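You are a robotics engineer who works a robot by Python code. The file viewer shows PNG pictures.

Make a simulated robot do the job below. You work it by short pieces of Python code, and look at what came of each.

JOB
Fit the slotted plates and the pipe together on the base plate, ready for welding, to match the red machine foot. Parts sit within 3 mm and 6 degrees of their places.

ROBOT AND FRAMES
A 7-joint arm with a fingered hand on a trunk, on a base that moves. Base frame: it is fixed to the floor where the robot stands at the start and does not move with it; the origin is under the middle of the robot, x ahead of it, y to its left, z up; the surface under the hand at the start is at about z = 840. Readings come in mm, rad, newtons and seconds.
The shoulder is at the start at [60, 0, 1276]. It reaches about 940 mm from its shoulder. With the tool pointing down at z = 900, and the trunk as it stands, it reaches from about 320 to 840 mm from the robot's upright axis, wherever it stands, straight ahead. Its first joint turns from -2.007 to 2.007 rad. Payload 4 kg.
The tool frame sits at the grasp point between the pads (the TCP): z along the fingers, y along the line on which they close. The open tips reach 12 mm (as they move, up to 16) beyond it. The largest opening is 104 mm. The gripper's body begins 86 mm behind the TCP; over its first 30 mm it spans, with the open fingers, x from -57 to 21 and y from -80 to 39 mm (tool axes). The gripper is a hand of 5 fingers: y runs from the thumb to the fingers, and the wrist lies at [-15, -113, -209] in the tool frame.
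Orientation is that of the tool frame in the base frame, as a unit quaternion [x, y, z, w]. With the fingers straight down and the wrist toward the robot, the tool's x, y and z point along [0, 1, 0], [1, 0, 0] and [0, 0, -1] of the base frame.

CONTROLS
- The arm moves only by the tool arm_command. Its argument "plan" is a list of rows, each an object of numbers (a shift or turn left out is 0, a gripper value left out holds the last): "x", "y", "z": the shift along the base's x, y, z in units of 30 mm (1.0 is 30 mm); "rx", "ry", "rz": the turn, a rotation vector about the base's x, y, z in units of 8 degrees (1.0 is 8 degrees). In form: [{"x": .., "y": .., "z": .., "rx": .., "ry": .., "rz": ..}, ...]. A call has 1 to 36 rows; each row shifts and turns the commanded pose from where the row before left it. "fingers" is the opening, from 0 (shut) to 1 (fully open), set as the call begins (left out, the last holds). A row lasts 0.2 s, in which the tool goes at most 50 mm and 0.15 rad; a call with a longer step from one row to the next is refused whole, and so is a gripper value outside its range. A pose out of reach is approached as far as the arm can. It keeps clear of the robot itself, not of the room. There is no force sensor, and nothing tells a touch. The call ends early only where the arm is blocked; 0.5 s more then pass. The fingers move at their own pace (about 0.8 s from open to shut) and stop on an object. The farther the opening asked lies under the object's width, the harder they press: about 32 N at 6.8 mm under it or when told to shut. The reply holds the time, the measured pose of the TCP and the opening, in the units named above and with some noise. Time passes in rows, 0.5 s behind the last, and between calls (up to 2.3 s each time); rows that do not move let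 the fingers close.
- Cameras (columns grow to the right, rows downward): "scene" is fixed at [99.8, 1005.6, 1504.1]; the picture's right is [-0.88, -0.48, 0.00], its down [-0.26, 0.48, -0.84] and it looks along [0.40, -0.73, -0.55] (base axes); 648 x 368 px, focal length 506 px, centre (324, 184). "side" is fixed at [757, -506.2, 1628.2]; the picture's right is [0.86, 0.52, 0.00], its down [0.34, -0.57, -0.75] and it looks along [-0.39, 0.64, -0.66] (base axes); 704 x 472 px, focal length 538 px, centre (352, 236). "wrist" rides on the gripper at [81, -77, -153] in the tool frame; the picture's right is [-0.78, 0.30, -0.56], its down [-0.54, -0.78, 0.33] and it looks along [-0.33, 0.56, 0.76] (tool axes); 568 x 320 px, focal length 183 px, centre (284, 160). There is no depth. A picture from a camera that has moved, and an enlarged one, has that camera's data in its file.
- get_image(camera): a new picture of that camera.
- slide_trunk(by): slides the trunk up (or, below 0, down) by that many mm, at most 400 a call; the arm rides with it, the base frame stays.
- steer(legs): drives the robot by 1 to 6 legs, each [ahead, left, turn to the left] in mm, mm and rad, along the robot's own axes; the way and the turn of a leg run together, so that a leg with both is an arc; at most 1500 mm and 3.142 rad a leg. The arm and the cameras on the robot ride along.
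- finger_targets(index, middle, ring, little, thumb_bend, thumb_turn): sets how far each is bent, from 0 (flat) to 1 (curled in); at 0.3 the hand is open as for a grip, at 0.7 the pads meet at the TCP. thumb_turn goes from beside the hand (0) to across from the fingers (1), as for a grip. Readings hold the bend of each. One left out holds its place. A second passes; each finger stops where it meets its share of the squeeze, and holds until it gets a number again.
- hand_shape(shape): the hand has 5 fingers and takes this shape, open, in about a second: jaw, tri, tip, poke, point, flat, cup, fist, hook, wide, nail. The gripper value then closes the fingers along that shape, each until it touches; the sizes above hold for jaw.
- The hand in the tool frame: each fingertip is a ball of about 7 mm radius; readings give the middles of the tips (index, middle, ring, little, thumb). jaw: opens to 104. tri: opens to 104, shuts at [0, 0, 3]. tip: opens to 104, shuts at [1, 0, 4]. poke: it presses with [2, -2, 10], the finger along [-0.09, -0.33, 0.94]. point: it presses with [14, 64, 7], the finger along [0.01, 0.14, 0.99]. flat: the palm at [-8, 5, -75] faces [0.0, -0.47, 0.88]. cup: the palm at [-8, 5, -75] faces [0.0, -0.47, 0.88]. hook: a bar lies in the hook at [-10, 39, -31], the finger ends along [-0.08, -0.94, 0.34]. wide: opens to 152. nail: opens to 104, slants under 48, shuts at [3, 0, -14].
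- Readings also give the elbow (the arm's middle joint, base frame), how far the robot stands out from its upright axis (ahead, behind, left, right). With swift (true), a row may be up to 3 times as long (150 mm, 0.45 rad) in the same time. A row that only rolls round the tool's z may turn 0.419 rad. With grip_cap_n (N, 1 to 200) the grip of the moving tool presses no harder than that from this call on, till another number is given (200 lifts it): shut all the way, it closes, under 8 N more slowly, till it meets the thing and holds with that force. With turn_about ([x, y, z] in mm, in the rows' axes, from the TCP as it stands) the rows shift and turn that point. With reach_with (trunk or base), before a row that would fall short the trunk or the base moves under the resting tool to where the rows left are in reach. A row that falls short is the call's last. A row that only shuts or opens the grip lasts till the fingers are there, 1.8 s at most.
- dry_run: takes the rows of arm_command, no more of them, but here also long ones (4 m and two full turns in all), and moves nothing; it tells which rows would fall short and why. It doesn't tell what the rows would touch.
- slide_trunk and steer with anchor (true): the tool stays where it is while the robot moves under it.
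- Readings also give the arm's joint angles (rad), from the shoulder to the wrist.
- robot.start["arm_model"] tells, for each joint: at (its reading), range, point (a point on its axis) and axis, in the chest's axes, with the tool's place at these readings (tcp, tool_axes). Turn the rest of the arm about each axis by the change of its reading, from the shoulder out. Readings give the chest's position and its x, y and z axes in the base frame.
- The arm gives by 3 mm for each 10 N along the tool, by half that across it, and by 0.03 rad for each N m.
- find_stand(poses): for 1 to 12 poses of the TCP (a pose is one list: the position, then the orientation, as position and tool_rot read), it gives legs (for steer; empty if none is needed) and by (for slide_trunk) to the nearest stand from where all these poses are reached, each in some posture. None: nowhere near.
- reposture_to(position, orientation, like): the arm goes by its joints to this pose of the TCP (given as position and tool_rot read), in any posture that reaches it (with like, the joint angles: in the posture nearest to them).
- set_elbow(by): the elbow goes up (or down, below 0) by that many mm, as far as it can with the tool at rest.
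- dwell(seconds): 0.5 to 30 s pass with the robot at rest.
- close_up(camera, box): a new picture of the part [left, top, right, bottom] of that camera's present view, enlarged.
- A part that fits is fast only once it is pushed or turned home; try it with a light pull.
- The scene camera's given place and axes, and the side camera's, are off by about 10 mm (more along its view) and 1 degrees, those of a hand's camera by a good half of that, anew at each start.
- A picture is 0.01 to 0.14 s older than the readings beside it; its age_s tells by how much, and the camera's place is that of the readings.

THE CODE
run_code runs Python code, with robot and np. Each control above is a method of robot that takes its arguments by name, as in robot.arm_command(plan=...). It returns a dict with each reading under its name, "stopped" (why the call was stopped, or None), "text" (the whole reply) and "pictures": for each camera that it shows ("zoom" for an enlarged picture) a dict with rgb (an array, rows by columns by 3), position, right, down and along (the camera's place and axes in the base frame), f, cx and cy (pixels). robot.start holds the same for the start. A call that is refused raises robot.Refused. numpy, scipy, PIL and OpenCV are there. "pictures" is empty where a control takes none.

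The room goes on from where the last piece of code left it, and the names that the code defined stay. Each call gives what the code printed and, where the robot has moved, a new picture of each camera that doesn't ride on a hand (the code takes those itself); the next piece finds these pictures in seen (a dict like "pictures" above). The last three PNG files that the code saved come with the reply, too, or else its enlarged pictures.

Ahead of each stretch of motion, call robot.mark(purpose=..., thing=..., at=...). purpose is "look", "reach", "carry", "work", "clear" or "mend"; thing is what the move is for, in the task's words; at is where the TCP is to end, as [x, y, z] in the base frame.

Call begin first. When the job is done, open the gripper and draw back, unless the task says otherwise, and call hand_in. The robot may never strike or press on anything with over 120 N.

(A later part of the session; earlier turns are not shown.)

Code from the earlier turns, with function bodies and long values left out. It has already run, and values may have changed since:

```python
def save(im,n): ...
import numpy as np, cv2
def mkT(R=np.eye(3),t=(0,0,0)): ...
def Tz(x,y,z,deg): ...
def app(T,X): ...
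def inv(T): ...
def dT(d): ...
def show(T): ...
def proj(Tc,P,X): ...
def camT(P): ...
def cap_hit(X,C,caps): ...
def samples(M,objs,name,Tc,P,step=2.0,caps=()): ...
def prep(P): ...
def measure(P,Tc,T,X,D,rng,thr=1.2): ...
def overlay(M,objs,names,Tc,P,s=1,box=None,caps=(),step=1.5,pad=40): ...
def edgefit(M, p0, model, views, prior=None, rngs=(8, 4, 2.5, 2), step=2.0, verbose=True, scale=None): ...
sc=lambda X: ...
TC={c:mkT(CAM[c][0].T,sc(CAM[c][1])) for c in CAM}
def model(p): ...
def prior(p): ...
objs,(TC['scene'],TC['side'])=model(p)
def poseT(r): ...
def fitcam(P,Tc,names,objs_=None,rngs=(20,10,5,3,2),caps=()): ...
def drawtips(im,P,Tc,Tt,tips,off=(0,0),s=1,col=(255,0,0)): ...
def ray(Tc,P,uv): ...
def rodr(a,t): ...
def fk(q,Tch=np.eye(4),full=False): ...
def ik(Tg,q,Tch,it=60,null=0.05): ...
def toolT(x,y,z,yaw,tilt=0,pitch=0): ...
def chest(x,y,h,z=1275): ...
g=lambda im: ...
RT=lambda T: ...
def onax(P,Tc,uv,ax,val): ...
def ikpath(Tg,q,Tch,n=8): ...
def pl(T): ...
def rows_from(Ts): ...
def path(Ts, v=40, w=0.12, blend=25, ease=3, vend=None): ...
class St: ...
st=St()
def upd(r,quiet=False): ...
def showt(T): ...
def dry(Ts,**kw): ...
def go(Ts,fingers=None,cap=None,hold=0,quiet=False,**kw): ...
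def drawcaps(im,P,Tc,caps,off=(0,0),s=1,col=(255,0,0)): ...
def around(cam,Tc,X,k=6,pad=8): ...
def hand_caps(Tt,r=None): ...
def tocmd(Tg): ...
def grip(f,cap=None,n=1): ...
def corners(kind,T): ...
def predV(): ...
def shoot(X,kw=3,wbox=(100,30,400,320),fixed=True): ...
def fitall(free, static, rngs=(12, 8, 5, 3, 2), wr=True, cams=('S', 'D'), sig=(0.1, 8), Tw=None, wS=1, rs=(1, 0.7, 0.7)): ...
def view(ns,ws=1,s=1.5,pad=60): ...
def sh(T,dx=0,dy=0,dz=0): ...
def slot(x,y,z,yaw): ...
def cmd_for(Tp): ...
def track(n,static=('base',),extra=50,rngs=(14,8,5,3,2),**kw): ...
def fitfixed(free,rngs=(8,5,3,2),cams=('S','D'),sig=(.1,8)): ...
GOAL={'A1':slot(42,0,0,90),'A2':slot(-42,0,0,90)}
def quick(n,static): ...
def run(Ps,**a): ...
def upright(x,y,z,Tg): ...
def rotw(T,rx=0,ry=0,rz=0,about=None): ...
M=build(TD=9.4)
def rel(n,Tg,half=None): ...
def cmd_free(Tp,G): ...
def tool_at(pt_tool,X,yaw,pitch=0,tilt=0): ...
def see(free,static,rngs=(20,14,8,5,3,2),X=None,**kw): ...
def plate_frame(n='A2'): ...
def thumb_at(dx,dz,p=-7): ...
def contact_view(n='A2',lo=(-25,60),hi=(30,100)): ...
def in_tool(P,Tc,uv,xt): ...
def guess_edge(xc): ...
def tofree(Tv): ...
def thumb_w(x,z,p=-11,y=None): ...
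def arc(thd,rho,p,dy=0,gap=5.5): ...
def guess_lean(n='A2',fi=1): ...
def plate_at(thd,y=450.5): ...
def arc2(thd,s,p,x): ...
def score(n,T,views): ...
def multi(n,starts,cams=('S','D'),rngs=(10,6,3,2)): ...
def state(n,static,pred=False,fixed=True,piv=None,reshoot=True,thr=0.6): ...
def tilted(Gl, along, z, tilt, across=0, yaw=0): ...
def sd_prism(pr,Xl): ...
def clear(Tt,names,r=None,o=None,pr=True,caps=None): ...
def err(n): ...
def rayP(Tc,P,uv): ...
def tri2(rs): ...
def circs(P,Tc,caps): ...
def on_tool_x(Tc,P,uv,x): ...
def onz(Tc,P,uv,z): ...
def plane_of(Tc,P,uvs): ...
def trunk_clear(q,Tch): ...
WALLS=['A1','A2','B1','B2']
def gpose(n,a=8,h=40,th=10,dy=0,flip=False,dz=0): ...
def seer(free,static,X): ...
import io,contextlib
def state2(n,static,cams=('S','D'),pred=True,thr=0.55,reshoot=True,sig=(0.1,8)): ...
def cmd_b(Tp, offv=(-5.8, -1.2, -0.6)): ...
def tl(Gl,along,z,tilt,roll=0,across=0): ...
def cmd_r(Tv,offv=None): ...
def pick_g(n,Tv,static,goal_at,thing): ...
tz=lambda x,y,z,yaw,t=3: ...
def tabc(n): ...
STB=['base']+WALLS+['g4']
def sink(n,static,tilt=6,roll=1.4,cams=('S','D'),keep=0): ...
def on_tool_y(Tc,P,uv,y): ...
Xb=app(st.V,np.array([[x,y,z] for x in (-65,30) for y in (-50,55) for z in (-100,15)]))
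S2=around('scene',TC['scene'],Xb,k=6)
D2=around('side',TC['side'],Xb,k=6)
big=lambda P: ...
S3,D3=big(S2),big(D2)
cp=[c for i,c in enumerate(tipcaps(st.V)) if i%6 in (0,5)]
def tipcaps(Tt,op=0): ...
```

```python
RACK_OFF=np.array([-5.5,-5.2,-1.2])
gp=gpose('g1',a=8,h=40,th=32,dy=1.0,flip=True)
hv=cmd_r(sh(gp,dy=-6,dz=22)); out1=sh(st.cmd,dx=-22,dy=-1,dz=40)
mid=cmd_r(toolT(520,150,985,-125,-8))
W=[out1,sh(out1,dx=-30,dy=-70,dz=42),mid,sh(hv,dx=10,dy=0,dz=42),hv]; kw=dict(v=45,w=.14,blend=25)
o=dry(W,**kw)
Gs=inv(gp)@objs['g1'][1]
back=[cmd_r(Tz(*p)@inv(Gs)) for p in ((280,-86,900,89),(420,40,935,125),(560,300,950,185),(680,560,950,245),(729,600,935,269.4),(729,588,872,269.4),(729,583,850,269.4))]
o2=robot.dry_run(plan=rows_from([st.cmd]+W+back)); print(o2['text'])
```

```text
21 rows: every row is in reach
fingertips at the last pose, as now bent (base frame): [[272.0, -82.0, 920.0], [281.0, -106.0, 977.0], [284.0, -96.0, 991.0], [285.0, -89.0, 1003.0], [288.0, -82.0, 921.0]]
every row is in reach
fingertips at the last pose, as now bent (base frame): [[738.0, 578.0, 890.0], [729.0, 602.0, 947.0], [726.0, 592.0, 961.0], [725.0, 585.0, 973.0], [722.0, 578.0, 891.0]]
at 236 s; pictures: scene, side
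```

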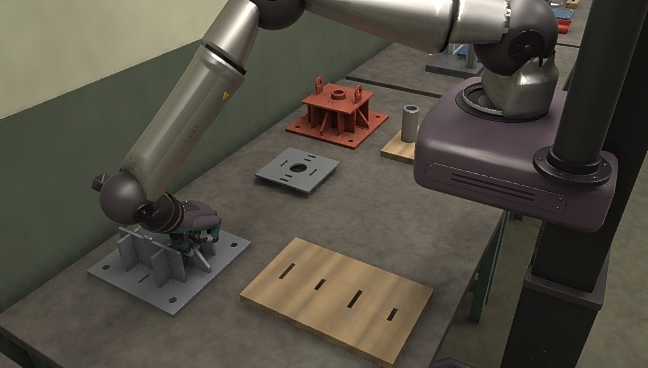

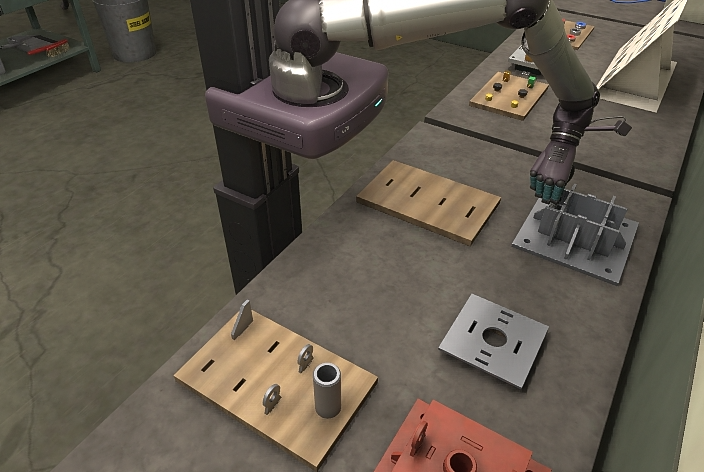

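```python
robot.mark(purpose='clear',thing='third gusset plate',at=out1[:3,3].round().tolist())
grip(0.12)
go([out1],v=25,ease=2)
see(['g3'],STB,rngs=(8,5,3,2),sig=(0.05,1.5)); rel('g3',GOAL['g3'])
robot.mark(purpose='reach',thing='fourth gusset plate',at=[283,-75,902])
go(W[1:],fingers=0.26,**kw)
RK=['r','l1','l2','P']
seer([],RK+['g1'],corners(*objs['g1'])); print('V-cmd',st.V[:3,3]-st.cmd[:3,3])
view(RK+['g1'],s=2)
```

```text
t=237.8 stopped: None | TCP p=[667.10 511.30 892.80] rx=5.69 ry=-2.62 rz=-92.77 | grip 13.9 bend [0.65, 0.95, 0.96, 0.97, 0.65, 1.0]
   tips [[0.6, 12.4, 4.1], [-9.2, -3.5, -51.1], [-25.7, -6.3, -57.6], [-36.4, -7.4, -63.1], [0.3, -14.0, 2.4]] 
   q [-0.511, 1.389, 0.463, 1.091, 2.136, -1.428, -0.234] trunk [-856.0, 134.0] base [162.8, 241.3, -0.003]
t=239.0 stopped: None | TCP p=[645.50 509.90 931.90] rx=5.57 ry=-2.51 rz=-92.65 | grip 14.2 bend [0.65, 0.93, 0.95, 0.96, 0.65, 1.0]
   tips [[0.6, 12.4, 4.1], [-8.7, -3.6, -46.8], [-25.3, -7.0, -55.8], [-36.1, -7.9, -61.9], [0.3, -14.0, 2.4]] 
   q [-0.51, 1.264, 0.471, 1.232, 2.178, -1.435, -0.194] trunk [-856.0, 134.0] base [162.8, 241.3, -0.003]
   4 rows; measured-commanded [-4.41 -2.45 -1.51] [ 0.1   0.27 -0.09]
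0:base n632 0.17 | 0:A1 n253 0.31 | 0:A2 n360 0.61 | 0:B1 n366 0.25 | 0:B2 n275 0.55 | 0:g4 n73 0.42 | 0:g3 n106 0.21 | 1:g3 n121 0.37 | 2:g3 n88 0.23
tool V p=[641.88 509.78 931.63] rx=5.74 ry=-2.51 rz=-92.84  reading-V [3.62 0.12 0.27] [0.01 0.18 0.18] sd [0.08 0.08 0.06]
g3 p=[655.99 511.41 850.08] rx=-0.01 ry=0.11 rz=-1.35 sd [0.15 0.11 0.17] [0.07 0.09 0.06]
g3 vs place: dpos [-0.16 -0.23  0.19] drot [-0.01  0.11 -0.73] | tab corners (along, across, height) [-0.17 -0.08 -9.19] [-0.18 -0.38 -9.24]
t=244.2 stopped: None | TCP p=[278.20 -83.10 923.30] rx=-32.36 ry=0.29 rz=179.24 | grip 27.9 bend [0.6, 0.93, 0.95, 0.96, 0.59, 1.0]
   tips [[0.0, 19.4, 4.1], [-8.7, -3.6, -46.8], [-25.3, -7.0, -55.8], [-36.1, -7.9, -61.9], [0.0, -21.1, 2.7]] 
   q [1.344, 1.133, 0.199, 1.606, 2.532, -1.264, -0.92] trunk [-856.0, 134.0] base [162.8, 241.3, -0.003]
   20 rows; measured-commanded [-5.   -2.52 -1.03] [ 0.16 -0.14 -0.22]
0:r n264 0.13 | 0:g1 n140 0.42
tool V p=[275.13 -85.82 923.55] rx=-32.42 ry=0.13 rz=179.12  reading-V [ 3.07  2.72 -0.25] [-0.07 -0.16  0.12] sd [0.42 0.4  0.15]
V-cmd [-8.08 -5.23 -0.78]
at 244 s; pictures: scene, side, a.png, b.png, c.png
```

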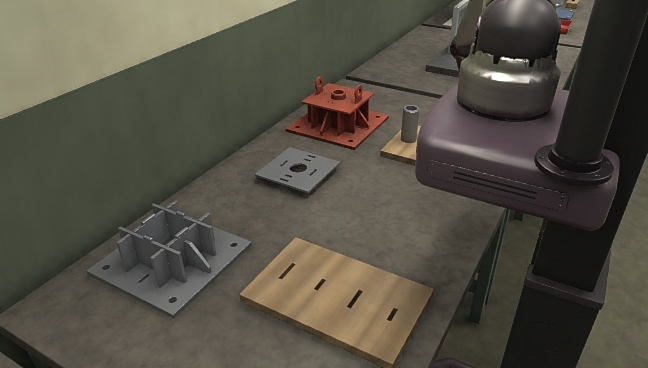

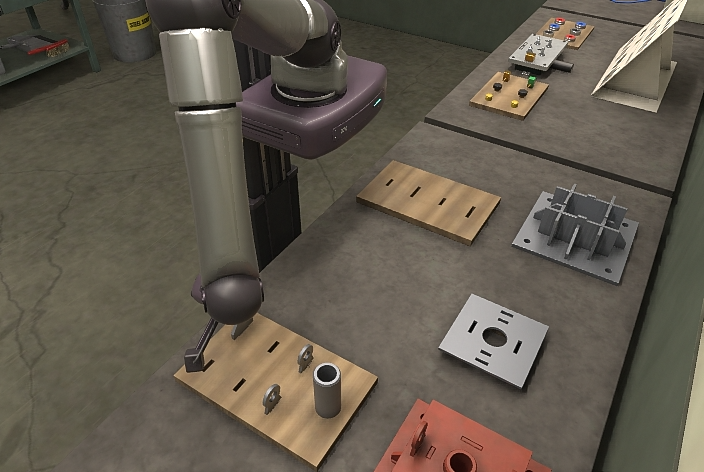

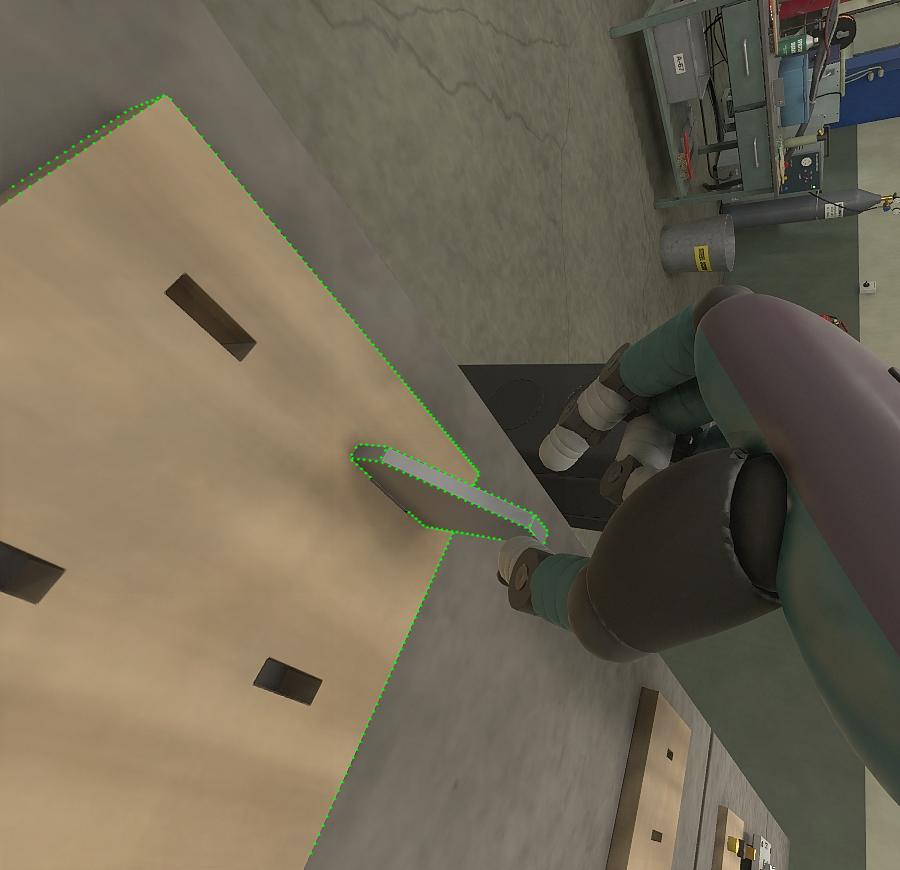

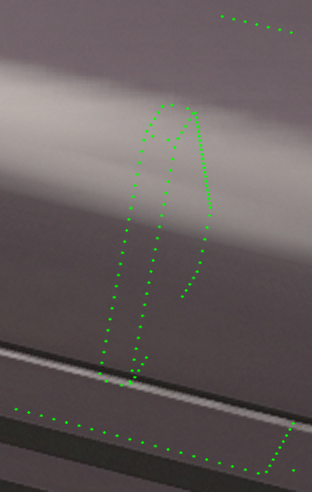

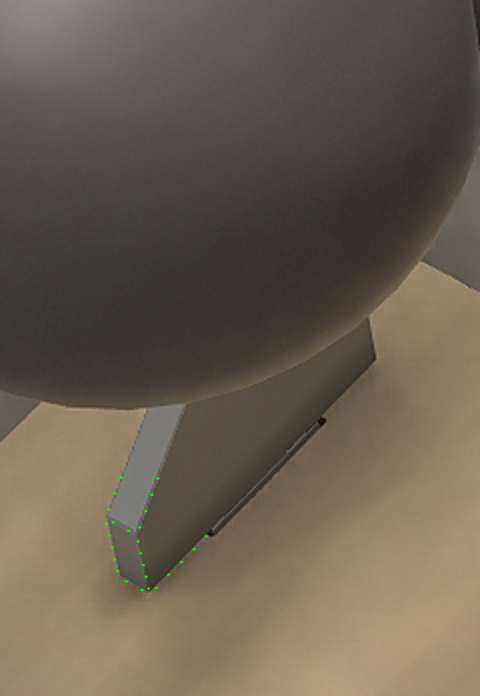

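```python
pick_g('g1',gp,RK,[733,578,894],'fourth gusset plate')
```

```text
t=245.5 stopped: None | TCP p=[281.00 -77.40 899.40] rx=-32.02 ry=-0.25 rz=179.14 | grip 15.0 bend [0.62, 0.93, 0.95, 0.96, 0.64, 1.0]
   tips [[1.1, 16.0, 3.6], [-8.3, -3.5, -47.1], [-25.3, -7.0, -55.8], [-37.3, -7.7, -62.2], [-0.8, -17.2, 4.0]] 
   q [1.326, 1.19, 0.194, 1.587, 2.522, -1.234, -0.887] trunk [-856.0, 134.0] base [162.8, 241.3, -0.003]
   4 rows; measured-commanded [-4.78 -2.85 -2.51] [ 0.25  0.26 -0.46]
t=246.9 stopped: None | TCP p=[281.00 -77.40 899.50] rx=-32.02 ry=-0.25 rz=179.14 | grip 0.1 bend [0.67, 0.97, 0.99, 1.0, 0.69, 1.0]
   tips [[2.2, 5.0, 4.2], [-7.7, -3.9, -52.8], [-24.6, -6.7, -60.4], [-35.9, -8.1, -66.7], [0.5, -11.3, 3.6]] 
   q [1.326, 1.189, 0.194, 1.587, 2.522, -1.234, -0.887] trunk [-856.0, 134.0] base [162.8, 241.3, -0.003]
scores [0.9  0.74 0.74 0.74 0.33 0.33 0.28]
0:r n268 0.08 | 0:g1 n61 0.14
tool V p=[278.33 -79.13 900.54] rx=-32.13 ry=-0.46 rz=179.22  reading-V [ 2.67  1.73 -1.04] [-0.11 -0.21 -0.08] sd [0.39 0.67 0.34]
g1 p=[274.89 -77.22 847.76] rx=0.29 ry=3.09 rz=88.03 sd [1.87 3.49 0.54] [3.05 1.52 1.62]
in hand p=[26.51 3.04 45.71] rx=179.04 ry=-35.21 rz=-178.51  change [ 0.11  3.2  -1.32] [ 10.23   3.59 -11.59]  pinch at [-2.98 -5.19 49.47]
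t=248.3 stopped: None | TCP p=[280.90 -78.00 914.60] rx=-32.02 ry=-0.25 rz=179.14 | grip 0.1 bend [0.67, 1.0, 1.0, 1.0, 0.69, 1.0]
   tips [[2.2, 5.0, 4.2], [-8.2, -3.0, -56.2], [-24.9, -5.8, -63.6], [-36.7, -5.7, -69.4], [0.4, -12.6, 4.6]] 
   q [1.333, 1.152, 0.199, 1.609, 2.527, -1.248, -0.892] trunk [-856.0, 134.0] base [162.8, 241.3, -0.003]
   5 rows; measured-commanded [-4.88 -3.45 -1.31] [ 0.25  0.26 -0.46]
scores [0.82 0.81 0.81 0.81 0.28 0.25 0.25]
0:r n253 0.06 | 0:g1 n101 0.25 | 1:g1 n7 0.18
tool V p=[279.26 -78.56 914.69] rx=-31.31 ry=-0.79 rz=179.75  reading-V [ 1.64  0.56 -0.09] [ 0.71 -0.55 -0.61] sd [0.49 0.82 0.35]
g1 p=[279.04 -77.88 864.91] rx=-0.13 ry=-3.30 rz=90.24 sd [0.29 0.68 0.27] [0.58 0.56 0.81]
in hand p=[25.29 -0.46 42.87] rx=179.40 ry=-28.02 rz=179.39  change [-0.74 -7.21  1.69] [-0.57 -3.51  3.01]  pinch at [ 3.38 -2.29 46.37]
at 248 s; pictures: scene, side, a.png, b.png, c.png
```

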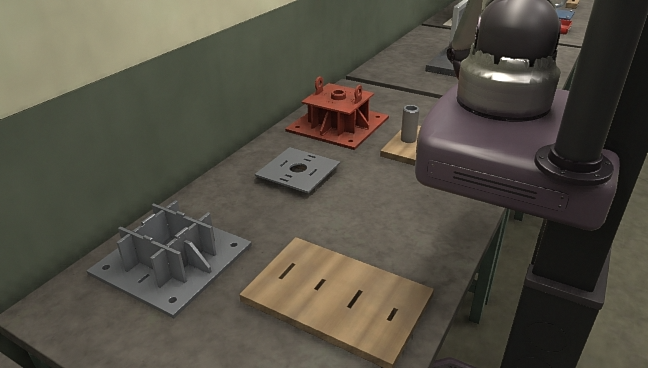

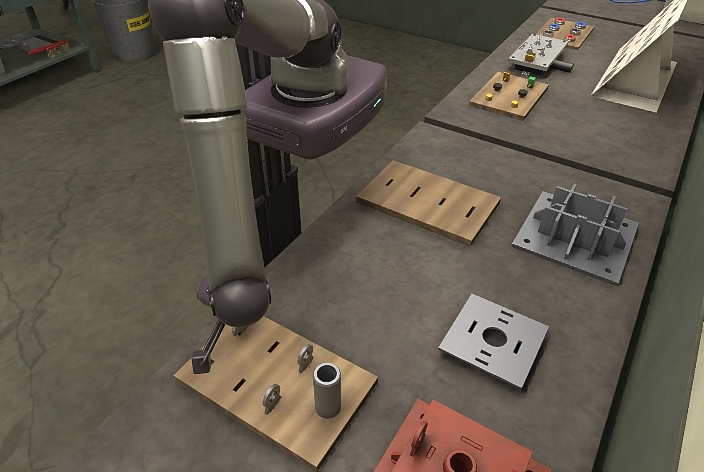

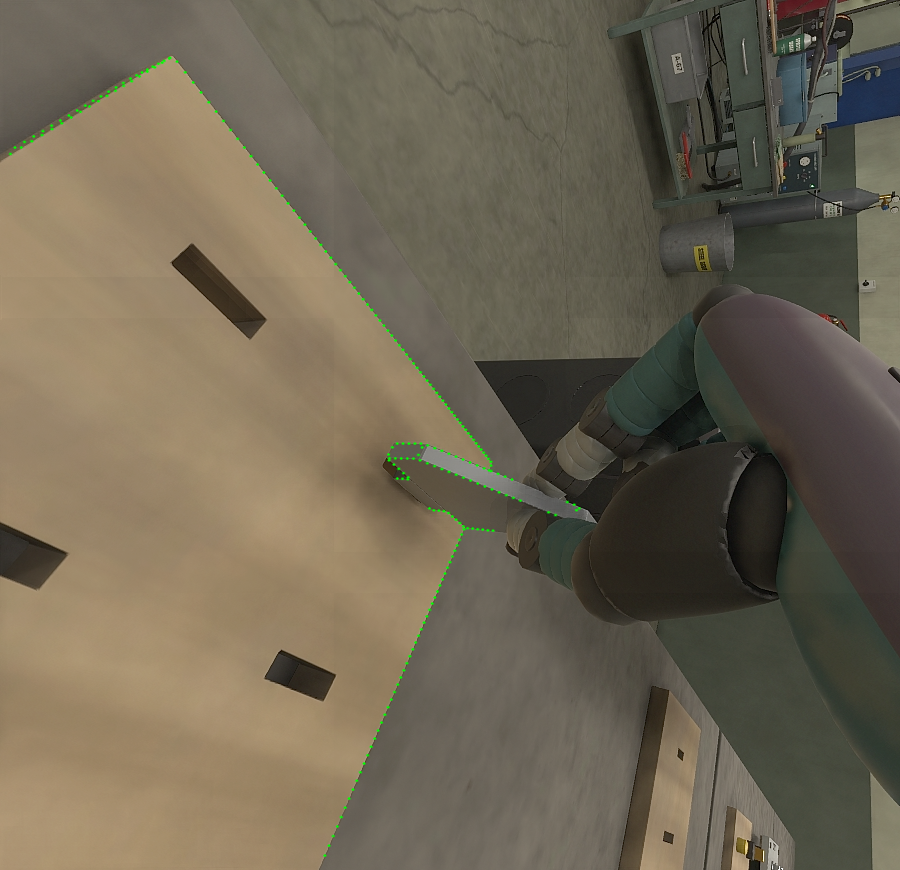

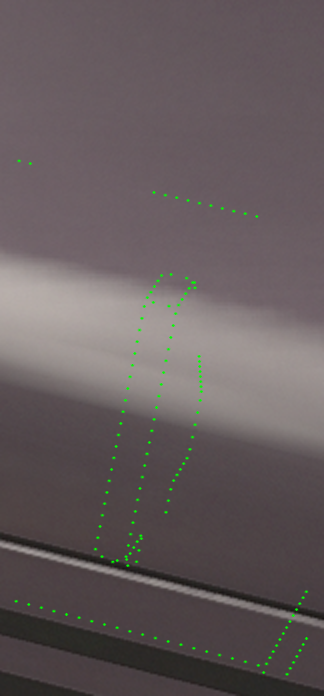

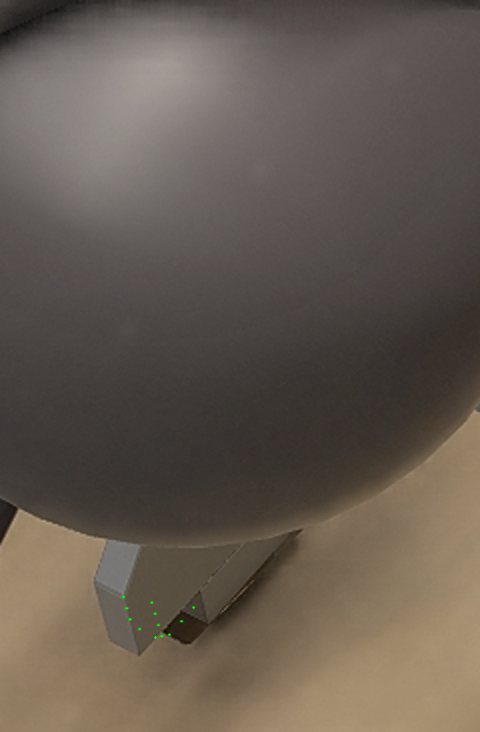

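```python
def state3(n,static,G0,cams=('S','D'),reshoot=True,st_=0.8,pv=(0.8,-2.5,3.5),nr=10,wr_r=None):
    if reshoot: shoot(np.vstack([corners(objs[n][0],predV()@G0),predV()[:3,3]+[0,0,40]]))
    with contextlib.redirect_stdout(io.StringIO()): fitall([],list(static),rngs=(16,10,6,3),cams=())
    caps=hand_caps(st.V); caps=caps[:-4]+[(c,r_-6) for c,r_ in caps[-4:]]; cc=caps+[(st.Tw[:3,3],22)]; st.caps=caps
    Pv=mkT(np.eye(3),pv); V=[(st.W,st.Tw,caps)]+[(getattr(st,c),TC[{'S':'scene','D':'side'}[c]],cc) for c in cams]
    near={k_:v for k_,v in objs.items() if np.linalg.norm(v[1][:3,3]-st.V[:3,3])<280 or k_==n}
    pose=lambda p:st.V@Pv@dT(p)@inv(Pv)@G0; rs=np.random.RandomState(0); best=[]
    for i in range(nr):
        p0=np.r_[rs.randn(3)*0.05*(i>0),0,0,0]
        p,C=edgefit(M,p0,lambda p:({**near,n:(objs[n][0],pose(p))},[v[1] for v in V]),[dict(P=v[0],names=[n],caps=v[2]) for v in V],lambda p:p/np.r_[[.15]*3,[st_]*3],rngs=(12,7,4,2,2),step=1.5,verbose=False)
        best.append((score(n,pose(p),V),p,C))
    best.sort(key=lambda b:-b[0]); sc_,p,C=best[0]; print('scores',np.round([b[0] for b in best],2),'sd',np.sqrt(np.diag(C))[3:])
    objs[n]=(objs[n][0],pose(p)); G_=inv(st.V)@pose(p); st.G=G_; st.score=sc_
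    print('tool V',showt(st.V),'|',n,show(objs[n][1])); print('in hand',show(G_),' change',np.degrees(p[:3]),p[3:],' pinch at',app(inv(G_),pv))
    if n in GOAL and np.linalg.norm((objs[n][1]-GOAL[n])[:2,3])<40: rel(n,GOAL[n])
G0=inv(Tz(0,0,0,0)@mkT(gp[:3,:3],[277.9,-80.3,900.3]))@Tz(278.62,-86.37,857.9,89.26)
print(show(G0),app(inv(G0),[0.8,-2.5,3.5]))
state3('g1',RK,G0,cams=('D',),reshoot=False); view(RK+['g1'],s=2)
```

```text
p=[27.61 -0.80 32.75] rx=180.00 ry=-32.00 rz=-180.00 [ 7.24 -1.7  39.01]
scores [0.76 0.76 0.76 0.76 0.76 0.68 0.3  0.23 0.21 0.21] sd [0.11 0.14 0.32]
tool V p=[279.16 -78.63 914.67] rx=-31.30 ry=-0.70 rz=179.73 | g1 p=[283.30 -86.97 873.08] rx=-0.57 ry=0.77 rz=91.89
in hand p=[28.70 -4.69 31.17] rx=-179.96 ry=-32.07 rz=177.46  change [-0.04  0.07 -2.51] [ 1.   -2.73 -1.54]  pinch at [ 9.    0.98 38.3 ]
at 248 s; pictures: a.png, b.png, c.png
```

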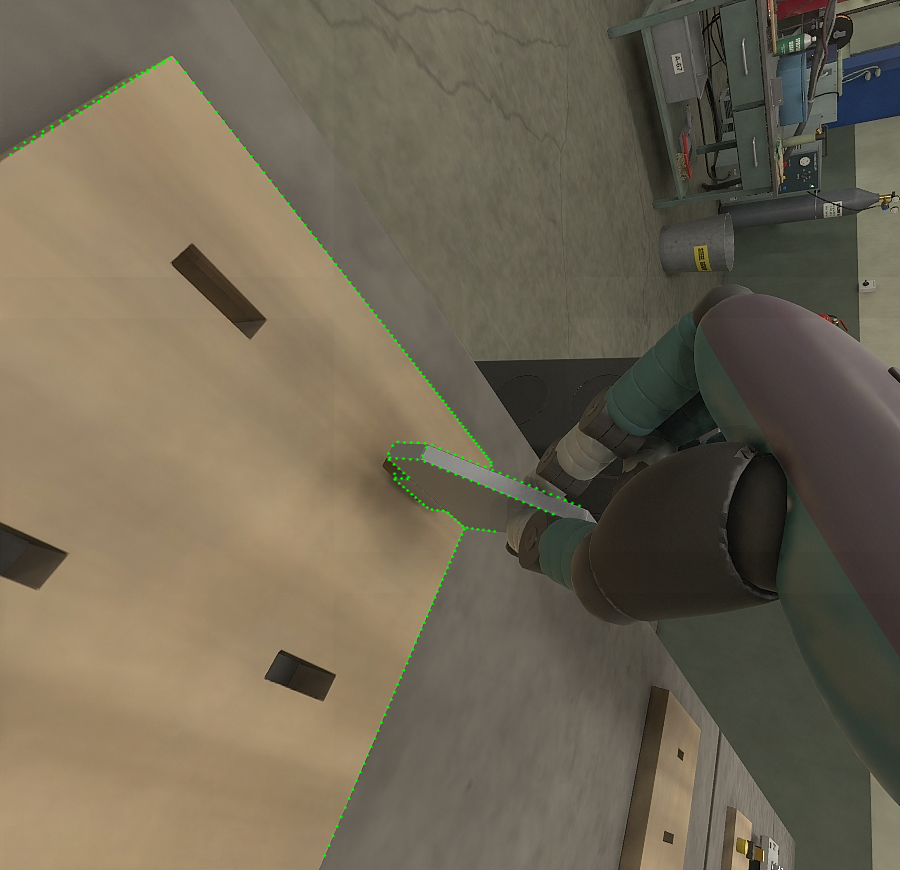

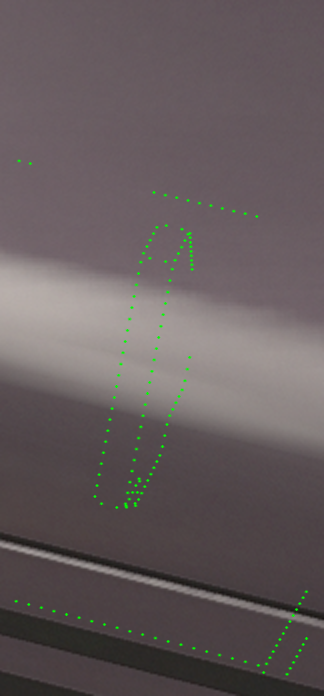

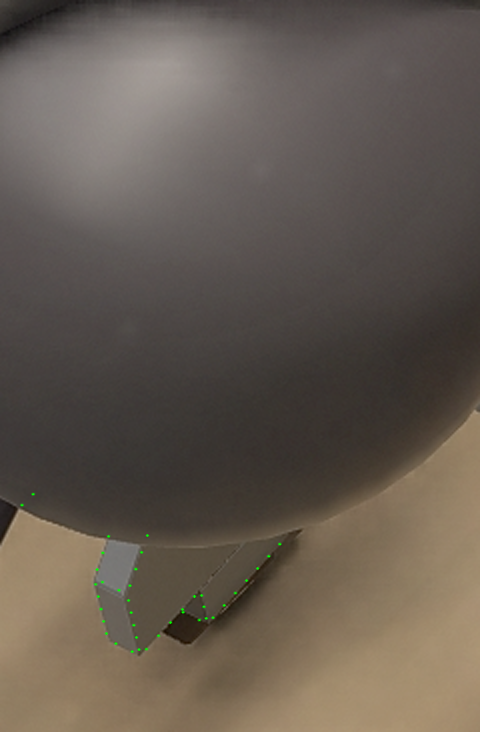

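```python
Tv=st.T.copy(); Tv[:3,3]-=[3,2.5,0]; st.V=Tv; st.cmdV=st.cmd.copy()
st.G=mkT(np.eye(3),[0.5,-2,-0.5])@G0
Gl=GOAL['g1']
W=[cmd_for(tz(284,-84,905,92,1)),cmd_for(tz(420,40,935,125,1)),cmd_b(tz(560,300,950,185,1)),cmd_b(tz(665,575,948,245,1)),cmd_b(tl(Gl,-28,72,1.5)),cmd_b(tl(Gl,-9,25,2))]
kw=dict(v=32,w=.1,ease=4,blend=25)
Ps=path([st.cmd]+W,**kw); print(len(Ps))
offv=np.array([-5.8,-1.2,-.6])
mn=[]
for P_ in Ps[len(Ps)//2:]:
    Tv_=sh(P_,*offv); g=Tv_@st.G; pts=[(c,0) for c in corners('G',g)]
    mn.append((round(min(clear(Tv_,WALLS+['g3'],pr=False,caps=tipcaps(Tv_)).values())),round(min(clear(Tv_,WALLS+['g3'],pr=False,caps=pts).values()))))
print(mn)
o=dry(W,**kw); o2=robot.dry_run(plan=rows_from([st.cmd]+W)); print(o2['text'])
STB=['base']+WALLS+['g3']
if 'every row is in reach' in o['text'] and 'every row is in reach' in o2['text'] and min(min(m) for m in mn)>6:
    go(W,**kw)
    state3('g1',STB,st.G,st_=1.5); print('V-cmd',st.V[:3,3]-st.cmd[:3,3]); view(['g1']+STB,s=2)
```

```text
38
[(173, 164), (154, 136), (137, 110), (119, 86), (101, 62), (84, 40), (70, 30), (62, 30), (64, 33), (61, 20), (59, 20), (56, 18), (50, 11), (44, 8), (43, 23), (40, 27), (25, 19), (19, 13), (16, 11)]
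37 rows: every row is in reach
fingertips at the last pose, as now bent (base frame): [[738.0, 588.0, 920.0], [730.0, 614.0, 976.0], [727.0, 603.0, 992.0], [727.0, 596.0, 1002.0], [721.0, 586.0, 921.0]]
every row is in reach
fingertips at the last pose, as now bent (base frame): [[738.0, 585.0, 913.0], [730.0, 611.0, 969.0], [727.0, 601.0, 984.0], [727.0, 593.0, 995.0], [721.0, 584.0, 914.0]]
t=257.5 stopped: None | TCP p=[732.50 587.20 919.10] rx=-33.87 ry=0.04 rz=-0.43 | grip 0.1 bend [0.66, 1.0, 1.0, 1.0, 0.69, 1.0]
   tips [[2.2, 5.0, 4.2], [-8.2, -3.0, -56.2], [-24.5, -4.3, -64.1], [-36.7, -5.7, -69.4], [1.1, -10.4, 3.4]] 
   q [-0.562, 1.473, 0.628, 0.946, 1.489, -1.332, -1.758] trunk [-856.0, 134.0] base [162.8, 241.3, -0.003]
   37 rows; measured-commanded [-5.06 -0.89  1.15] [-0.13 -0.24 -0.27]
scores [0.75 0.75 0.75 0.75 0.75 0.75 0.75 0.75 0.75 0.35] sd [0.07 0.05 0.09]
tool V p=[729.71 585.71 918.39] rx=-33.85 ry=-0.17 rz=-0.48 | g1 p=[725.76 590.21 874.85] rx=-1.96 ry=-4.24 rz=-89.97
in hand p=[27.95 -4.11 33.66] rx=178.20 ry=-29.60 rz=179.40  change [ 1.53 -2.4  -1.52] [1.1  0.18 0.32]  pinch at [ 8.73  0.08 39.67]
g1 vs place: dpos [-3.24  7.31 24.96] drot [-4.26  1.94  0.57] | tab corners (along, across, height) [-6.58 -3.69 14.7 ] [-6.65 -3.42 16.47]
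V-cmd [-7.86 -2.38  0.44]
at 257 s; pictures: scene, side, a.png, b.png, c.png
```

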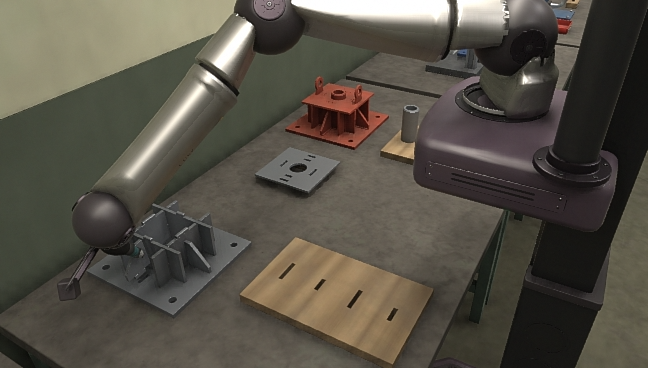

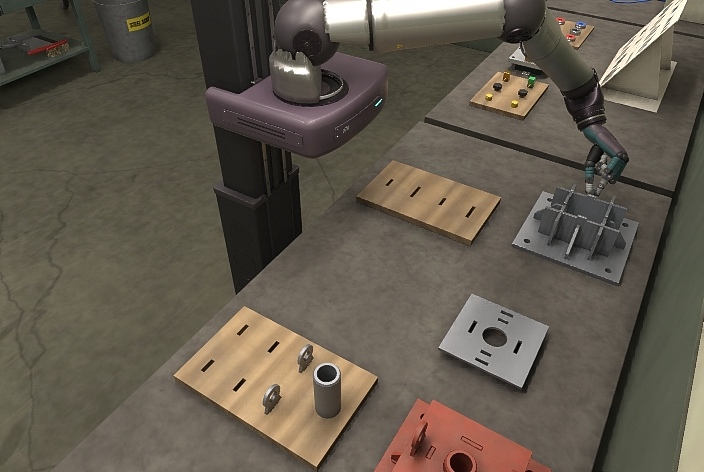

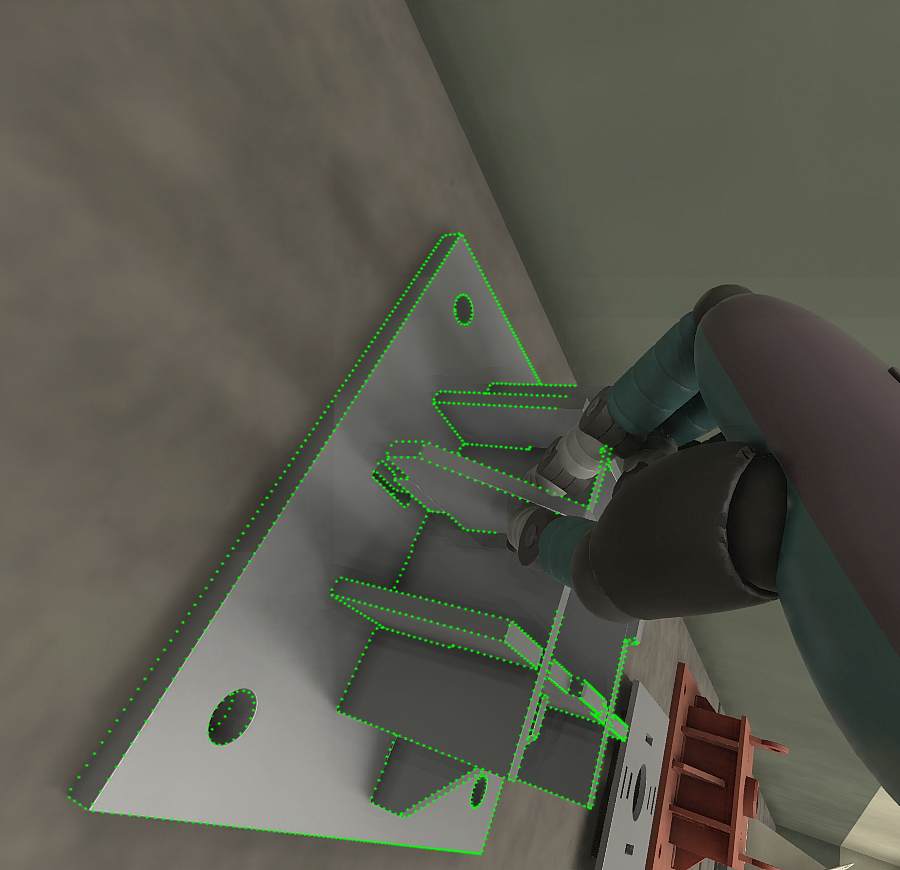

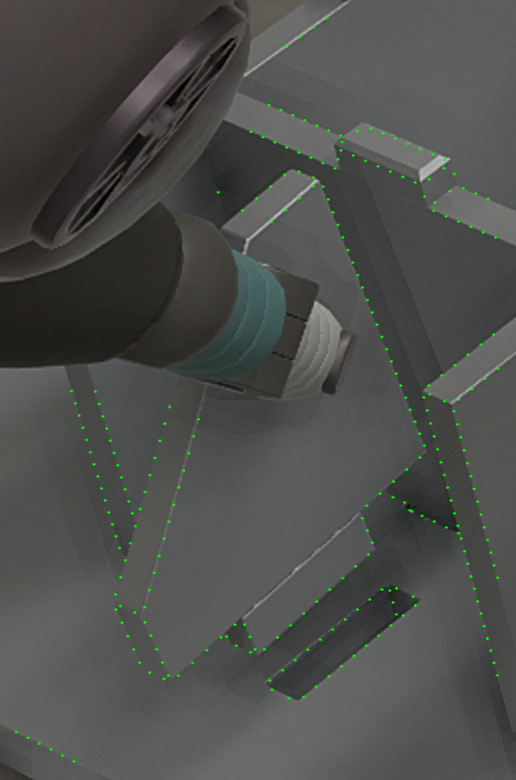

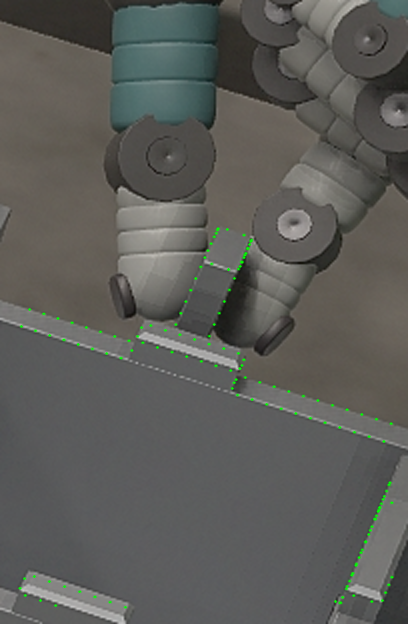

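```python
for roll in (-2,-1,0):
    Tt=tl(Gl,0,0,0,roll)@inv(st.G); print(roll,{k:round(v,1) for k,v in clear(Tt,WALLS,pr=False,caps=tipcaps(sh(Tt,dx=-2))).items()})
go([cmd_for(tl(Gl,0.5,12.8,6,-1.5))],v=5,w=.03,ease=1)
state3('g1',STB,st.G,st_=1.0); lo,hi=tabc('g1')
view(['g1']+STB,s=2)
```

```text
-2 {'A1': np.float64(1.2), 'A2': np.float64(6.8), 'B1': np.float64(81.2), 'B2': np.float64(9.3)}
-1 {'A1': np.float64(2.7), 'A2': np.float64(5.6), 'B1': np.float64(81.2), 'B2': np.float64(9.3)}
0 {'A1': np.float64(4.2), 'A2': np.float64(4.3), 'B1': np.float64(81.2), 'B2': np.float64(9.0)}
t=258.7 stopped: None | TCP p=[736.70 580.40 906.30] rx=-35.38 ry=-0.40 rz=-0.72 | grip 0.1 bend [0.66, 1.0, 1.0, 1.0, 0.69, 1.0]
   tips [[2.2, 5.0, 4.2], [-8.2, -3.0, -56.2], [-24.5, -4.3, -64.1], [-36.7, -5.7, -69.4], [1.1, -10.4, 3.4]] 
   q [-0.576, 1.513, 0.613, 0.901, 1.482, -1.34, -1.77] trunk [-856.0, 134.0] base [162.8, 241.3, -0.003]
   4 rows; measured-commanded [-3.89 -2.12  0.36] [ 0.12 -0.22  0.05]
scores [0.72 0.72 0.72 0.72 0.72 0.72 0.72 0.52 0.52 0.32] sd [0.07 0.06 0.09]
tool V p=[732.86 580.20 905.64] rx=-35.40 ry=-0.57 rz=-0.84 | g1 p=[729.21 583.81 862.12] rx=-1.59 ry=-5.65 rz=-90.42
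in hand p=[28.09 -4.14 33.39] rx=178.15 ry=-29.75 rz=179.46  change [0.04 0.14 0.03] [ 0.06 -0.02 -0.2 ]  pinch at [ 8.87  0.1  39.52]
g1 vs place: dpos [ 0.28  0.95 12.22] drot [-5.66  1.58  0.12] | tab corners (along, across, height) [ 0.03 -0.02  1.69] [-0.08  0.06  4.05]
at 259 s; pictures: scene, side, a.png, b.png, c.png
```

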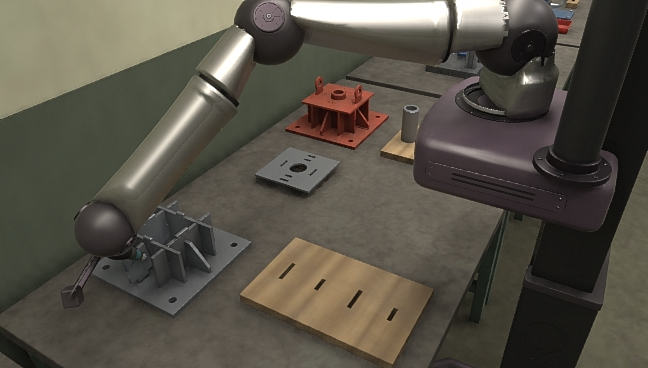

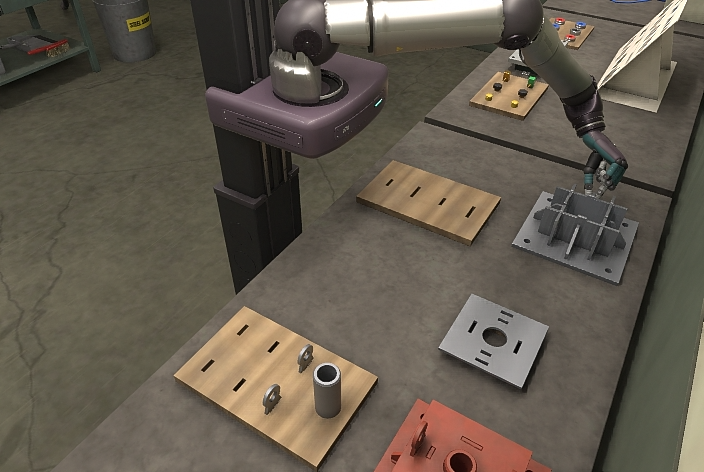

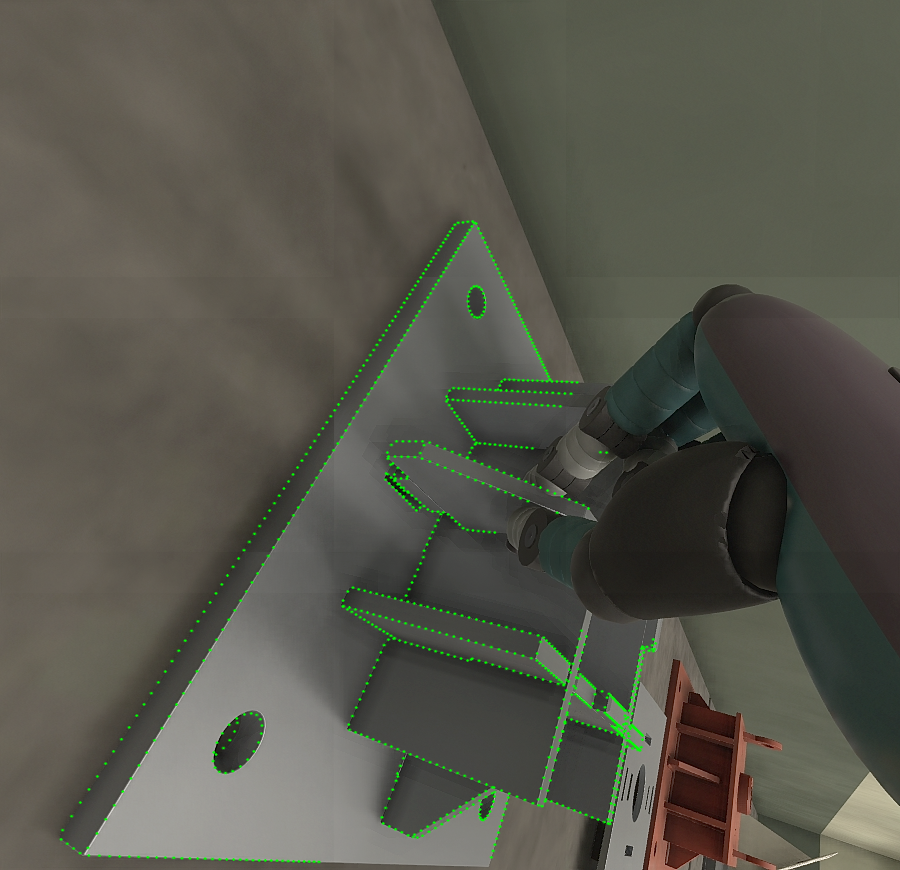

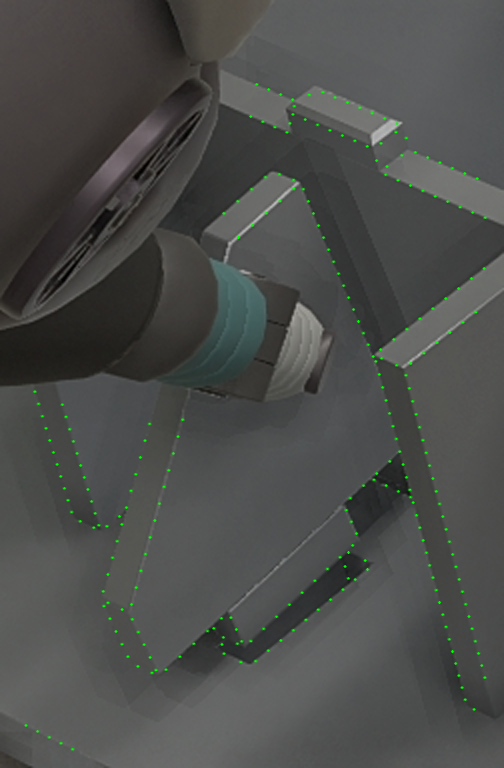

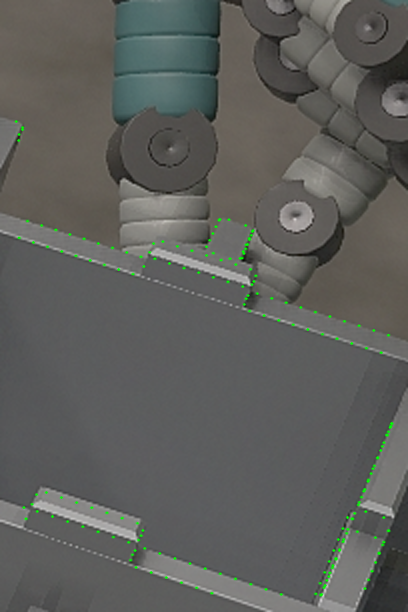

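```python
go([cmd_for(tl(Gl,0.15,9.5,5.6,-1.2)),cmd_for(tl(Gl,-0.1,5,4.5,-0.8))],v=2.5,w=.03,ease=1,blend=.3)
state3('g1',STB,st.G,st_=1.0,nr=5); p_,r_=err('g1')
if st.score>.6 and p_[2]<6.3:
    go([cmd_for(tl(Gl,0,2.2,2,-0.5)),cmd_for(tl(Gl,0,-0.3,0,-0.3))],v=2.5,w=.03,ease=1,blend=.5)
    state3('g1',STB,st.G,st_=1.0,nr=5)
view(['g1']+STB,s=2)
print(clear(st.V,WALLS,pr=False,caps=tipcaps(st.V,4)))
```

```text
t=259.8 stopped: None | TCP p=[735.60 579.10 898.60] rx=-34.63 ry=-0.88 rz=-0.91 | grip 0.1 bend [0.66, 1.0, 1.0, 1.0, 0.69, 1.0]
   tips [[2.2, 5.0, 4.2], [-8.2, -3.0, -56.2], [-24.5, -4.3, -64.1], [-36.7, -5.7, -69.4], [1.1, -10.4, 3.4]] 
   q [-0.571, 1.518, 0.607, 0.915, 1.47, -1.325, -1.738] trunk [-856.0, 134.0] base [162.8, 241.3, -0.003]
   4 rows; measured-commanded [-4.22 -2.43 -0.08] [-0.29  0.09 -0.01]
scores [0.72 0.72 0.72 0.72 0.72] sd [0.07 0.12 0.17]
tool V p=[732.42 578.52 898.15] rx=-34.61 ry=-1.07 rz=-0.91 | g1 p=[729.18 582.95 854.83] rx=-0.90 ry=-4.70 rz=-90.42
in hand p=[28.16 -4.12 33.11] rx=178.41 ry=-29.91 rz=179.33  change [-0.22  0.17  0.01] [-0.01 -0.1  -0.2 ]  pinch at [ 8.97  0.21 39.34]
g1 vs place: dpos [0.26 0.09 4.93] drot [-4.7   0.89  0.16] | tab corners (along, across, height) [ 0.72  0.07 -5.42] [ 0.64  0.16 -3.45]
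t=261.0 stopped: None | TCP p=[733.80 576.60 893.90] rx=-29.65 ry=-1.53 rz=-1.35 | grip 0.1 bend [0.66, 1.0, 1.0, 1.0, 0.69, 1.0]
   tips [[2.2, 5.0, 4.2], [-8.2, -3.0, -56.2], [-24.5, -4.3, -64.1], [-36.7, -5.7, -69.4], [0.0, -11.1, 2.8]] 
   q [-0.525, 1.487, 0.613, 1.005, 1.445, -1.258, -1.635] trunk [-856.0, 134.0] base [162.8, 241.3, -0.003]
   4 rows; measured-commanded [-5.32 -1.29  0.93] [-0.01 -0.01 -0.17]
scores [0.75 0.75 0.75 0.75 0.75] sd [0.08 0.12 0.18]
tool V p=[731.11 575.61 892.78] rx=-29.78 ry=-1.60 rz=-1.35 | g1 p=[728.97 582.90 850.00] rx=0.40 ry=-0.33 rz=-90.16
in hand p=[27.48 -3.50 33.46] rx=179.48 ry=-29.48 rz=178.62  change [-0.94 -0.42 -0.18] [-0.46  0.21  0.13]  pinch at [ 8.49  0.01 39.22]
g1 vs place: dpos [0.05 0.04 0.11] drot [-0.32 -0.4   0.46] | tab corners (along, across, height) [ 0.02  0.02 -9.36] [ 0.01  0.21 -9.23]
{'A1': np.float64(-0.6590011586948687), 'A2': np.float64(4.058415066090204), 'B1': np.float64(81.87013505736253), 'B2': np.float64(9.93440773168254)}
at 261 s; pictures: scene, side, a.png, b.png, c.png
```

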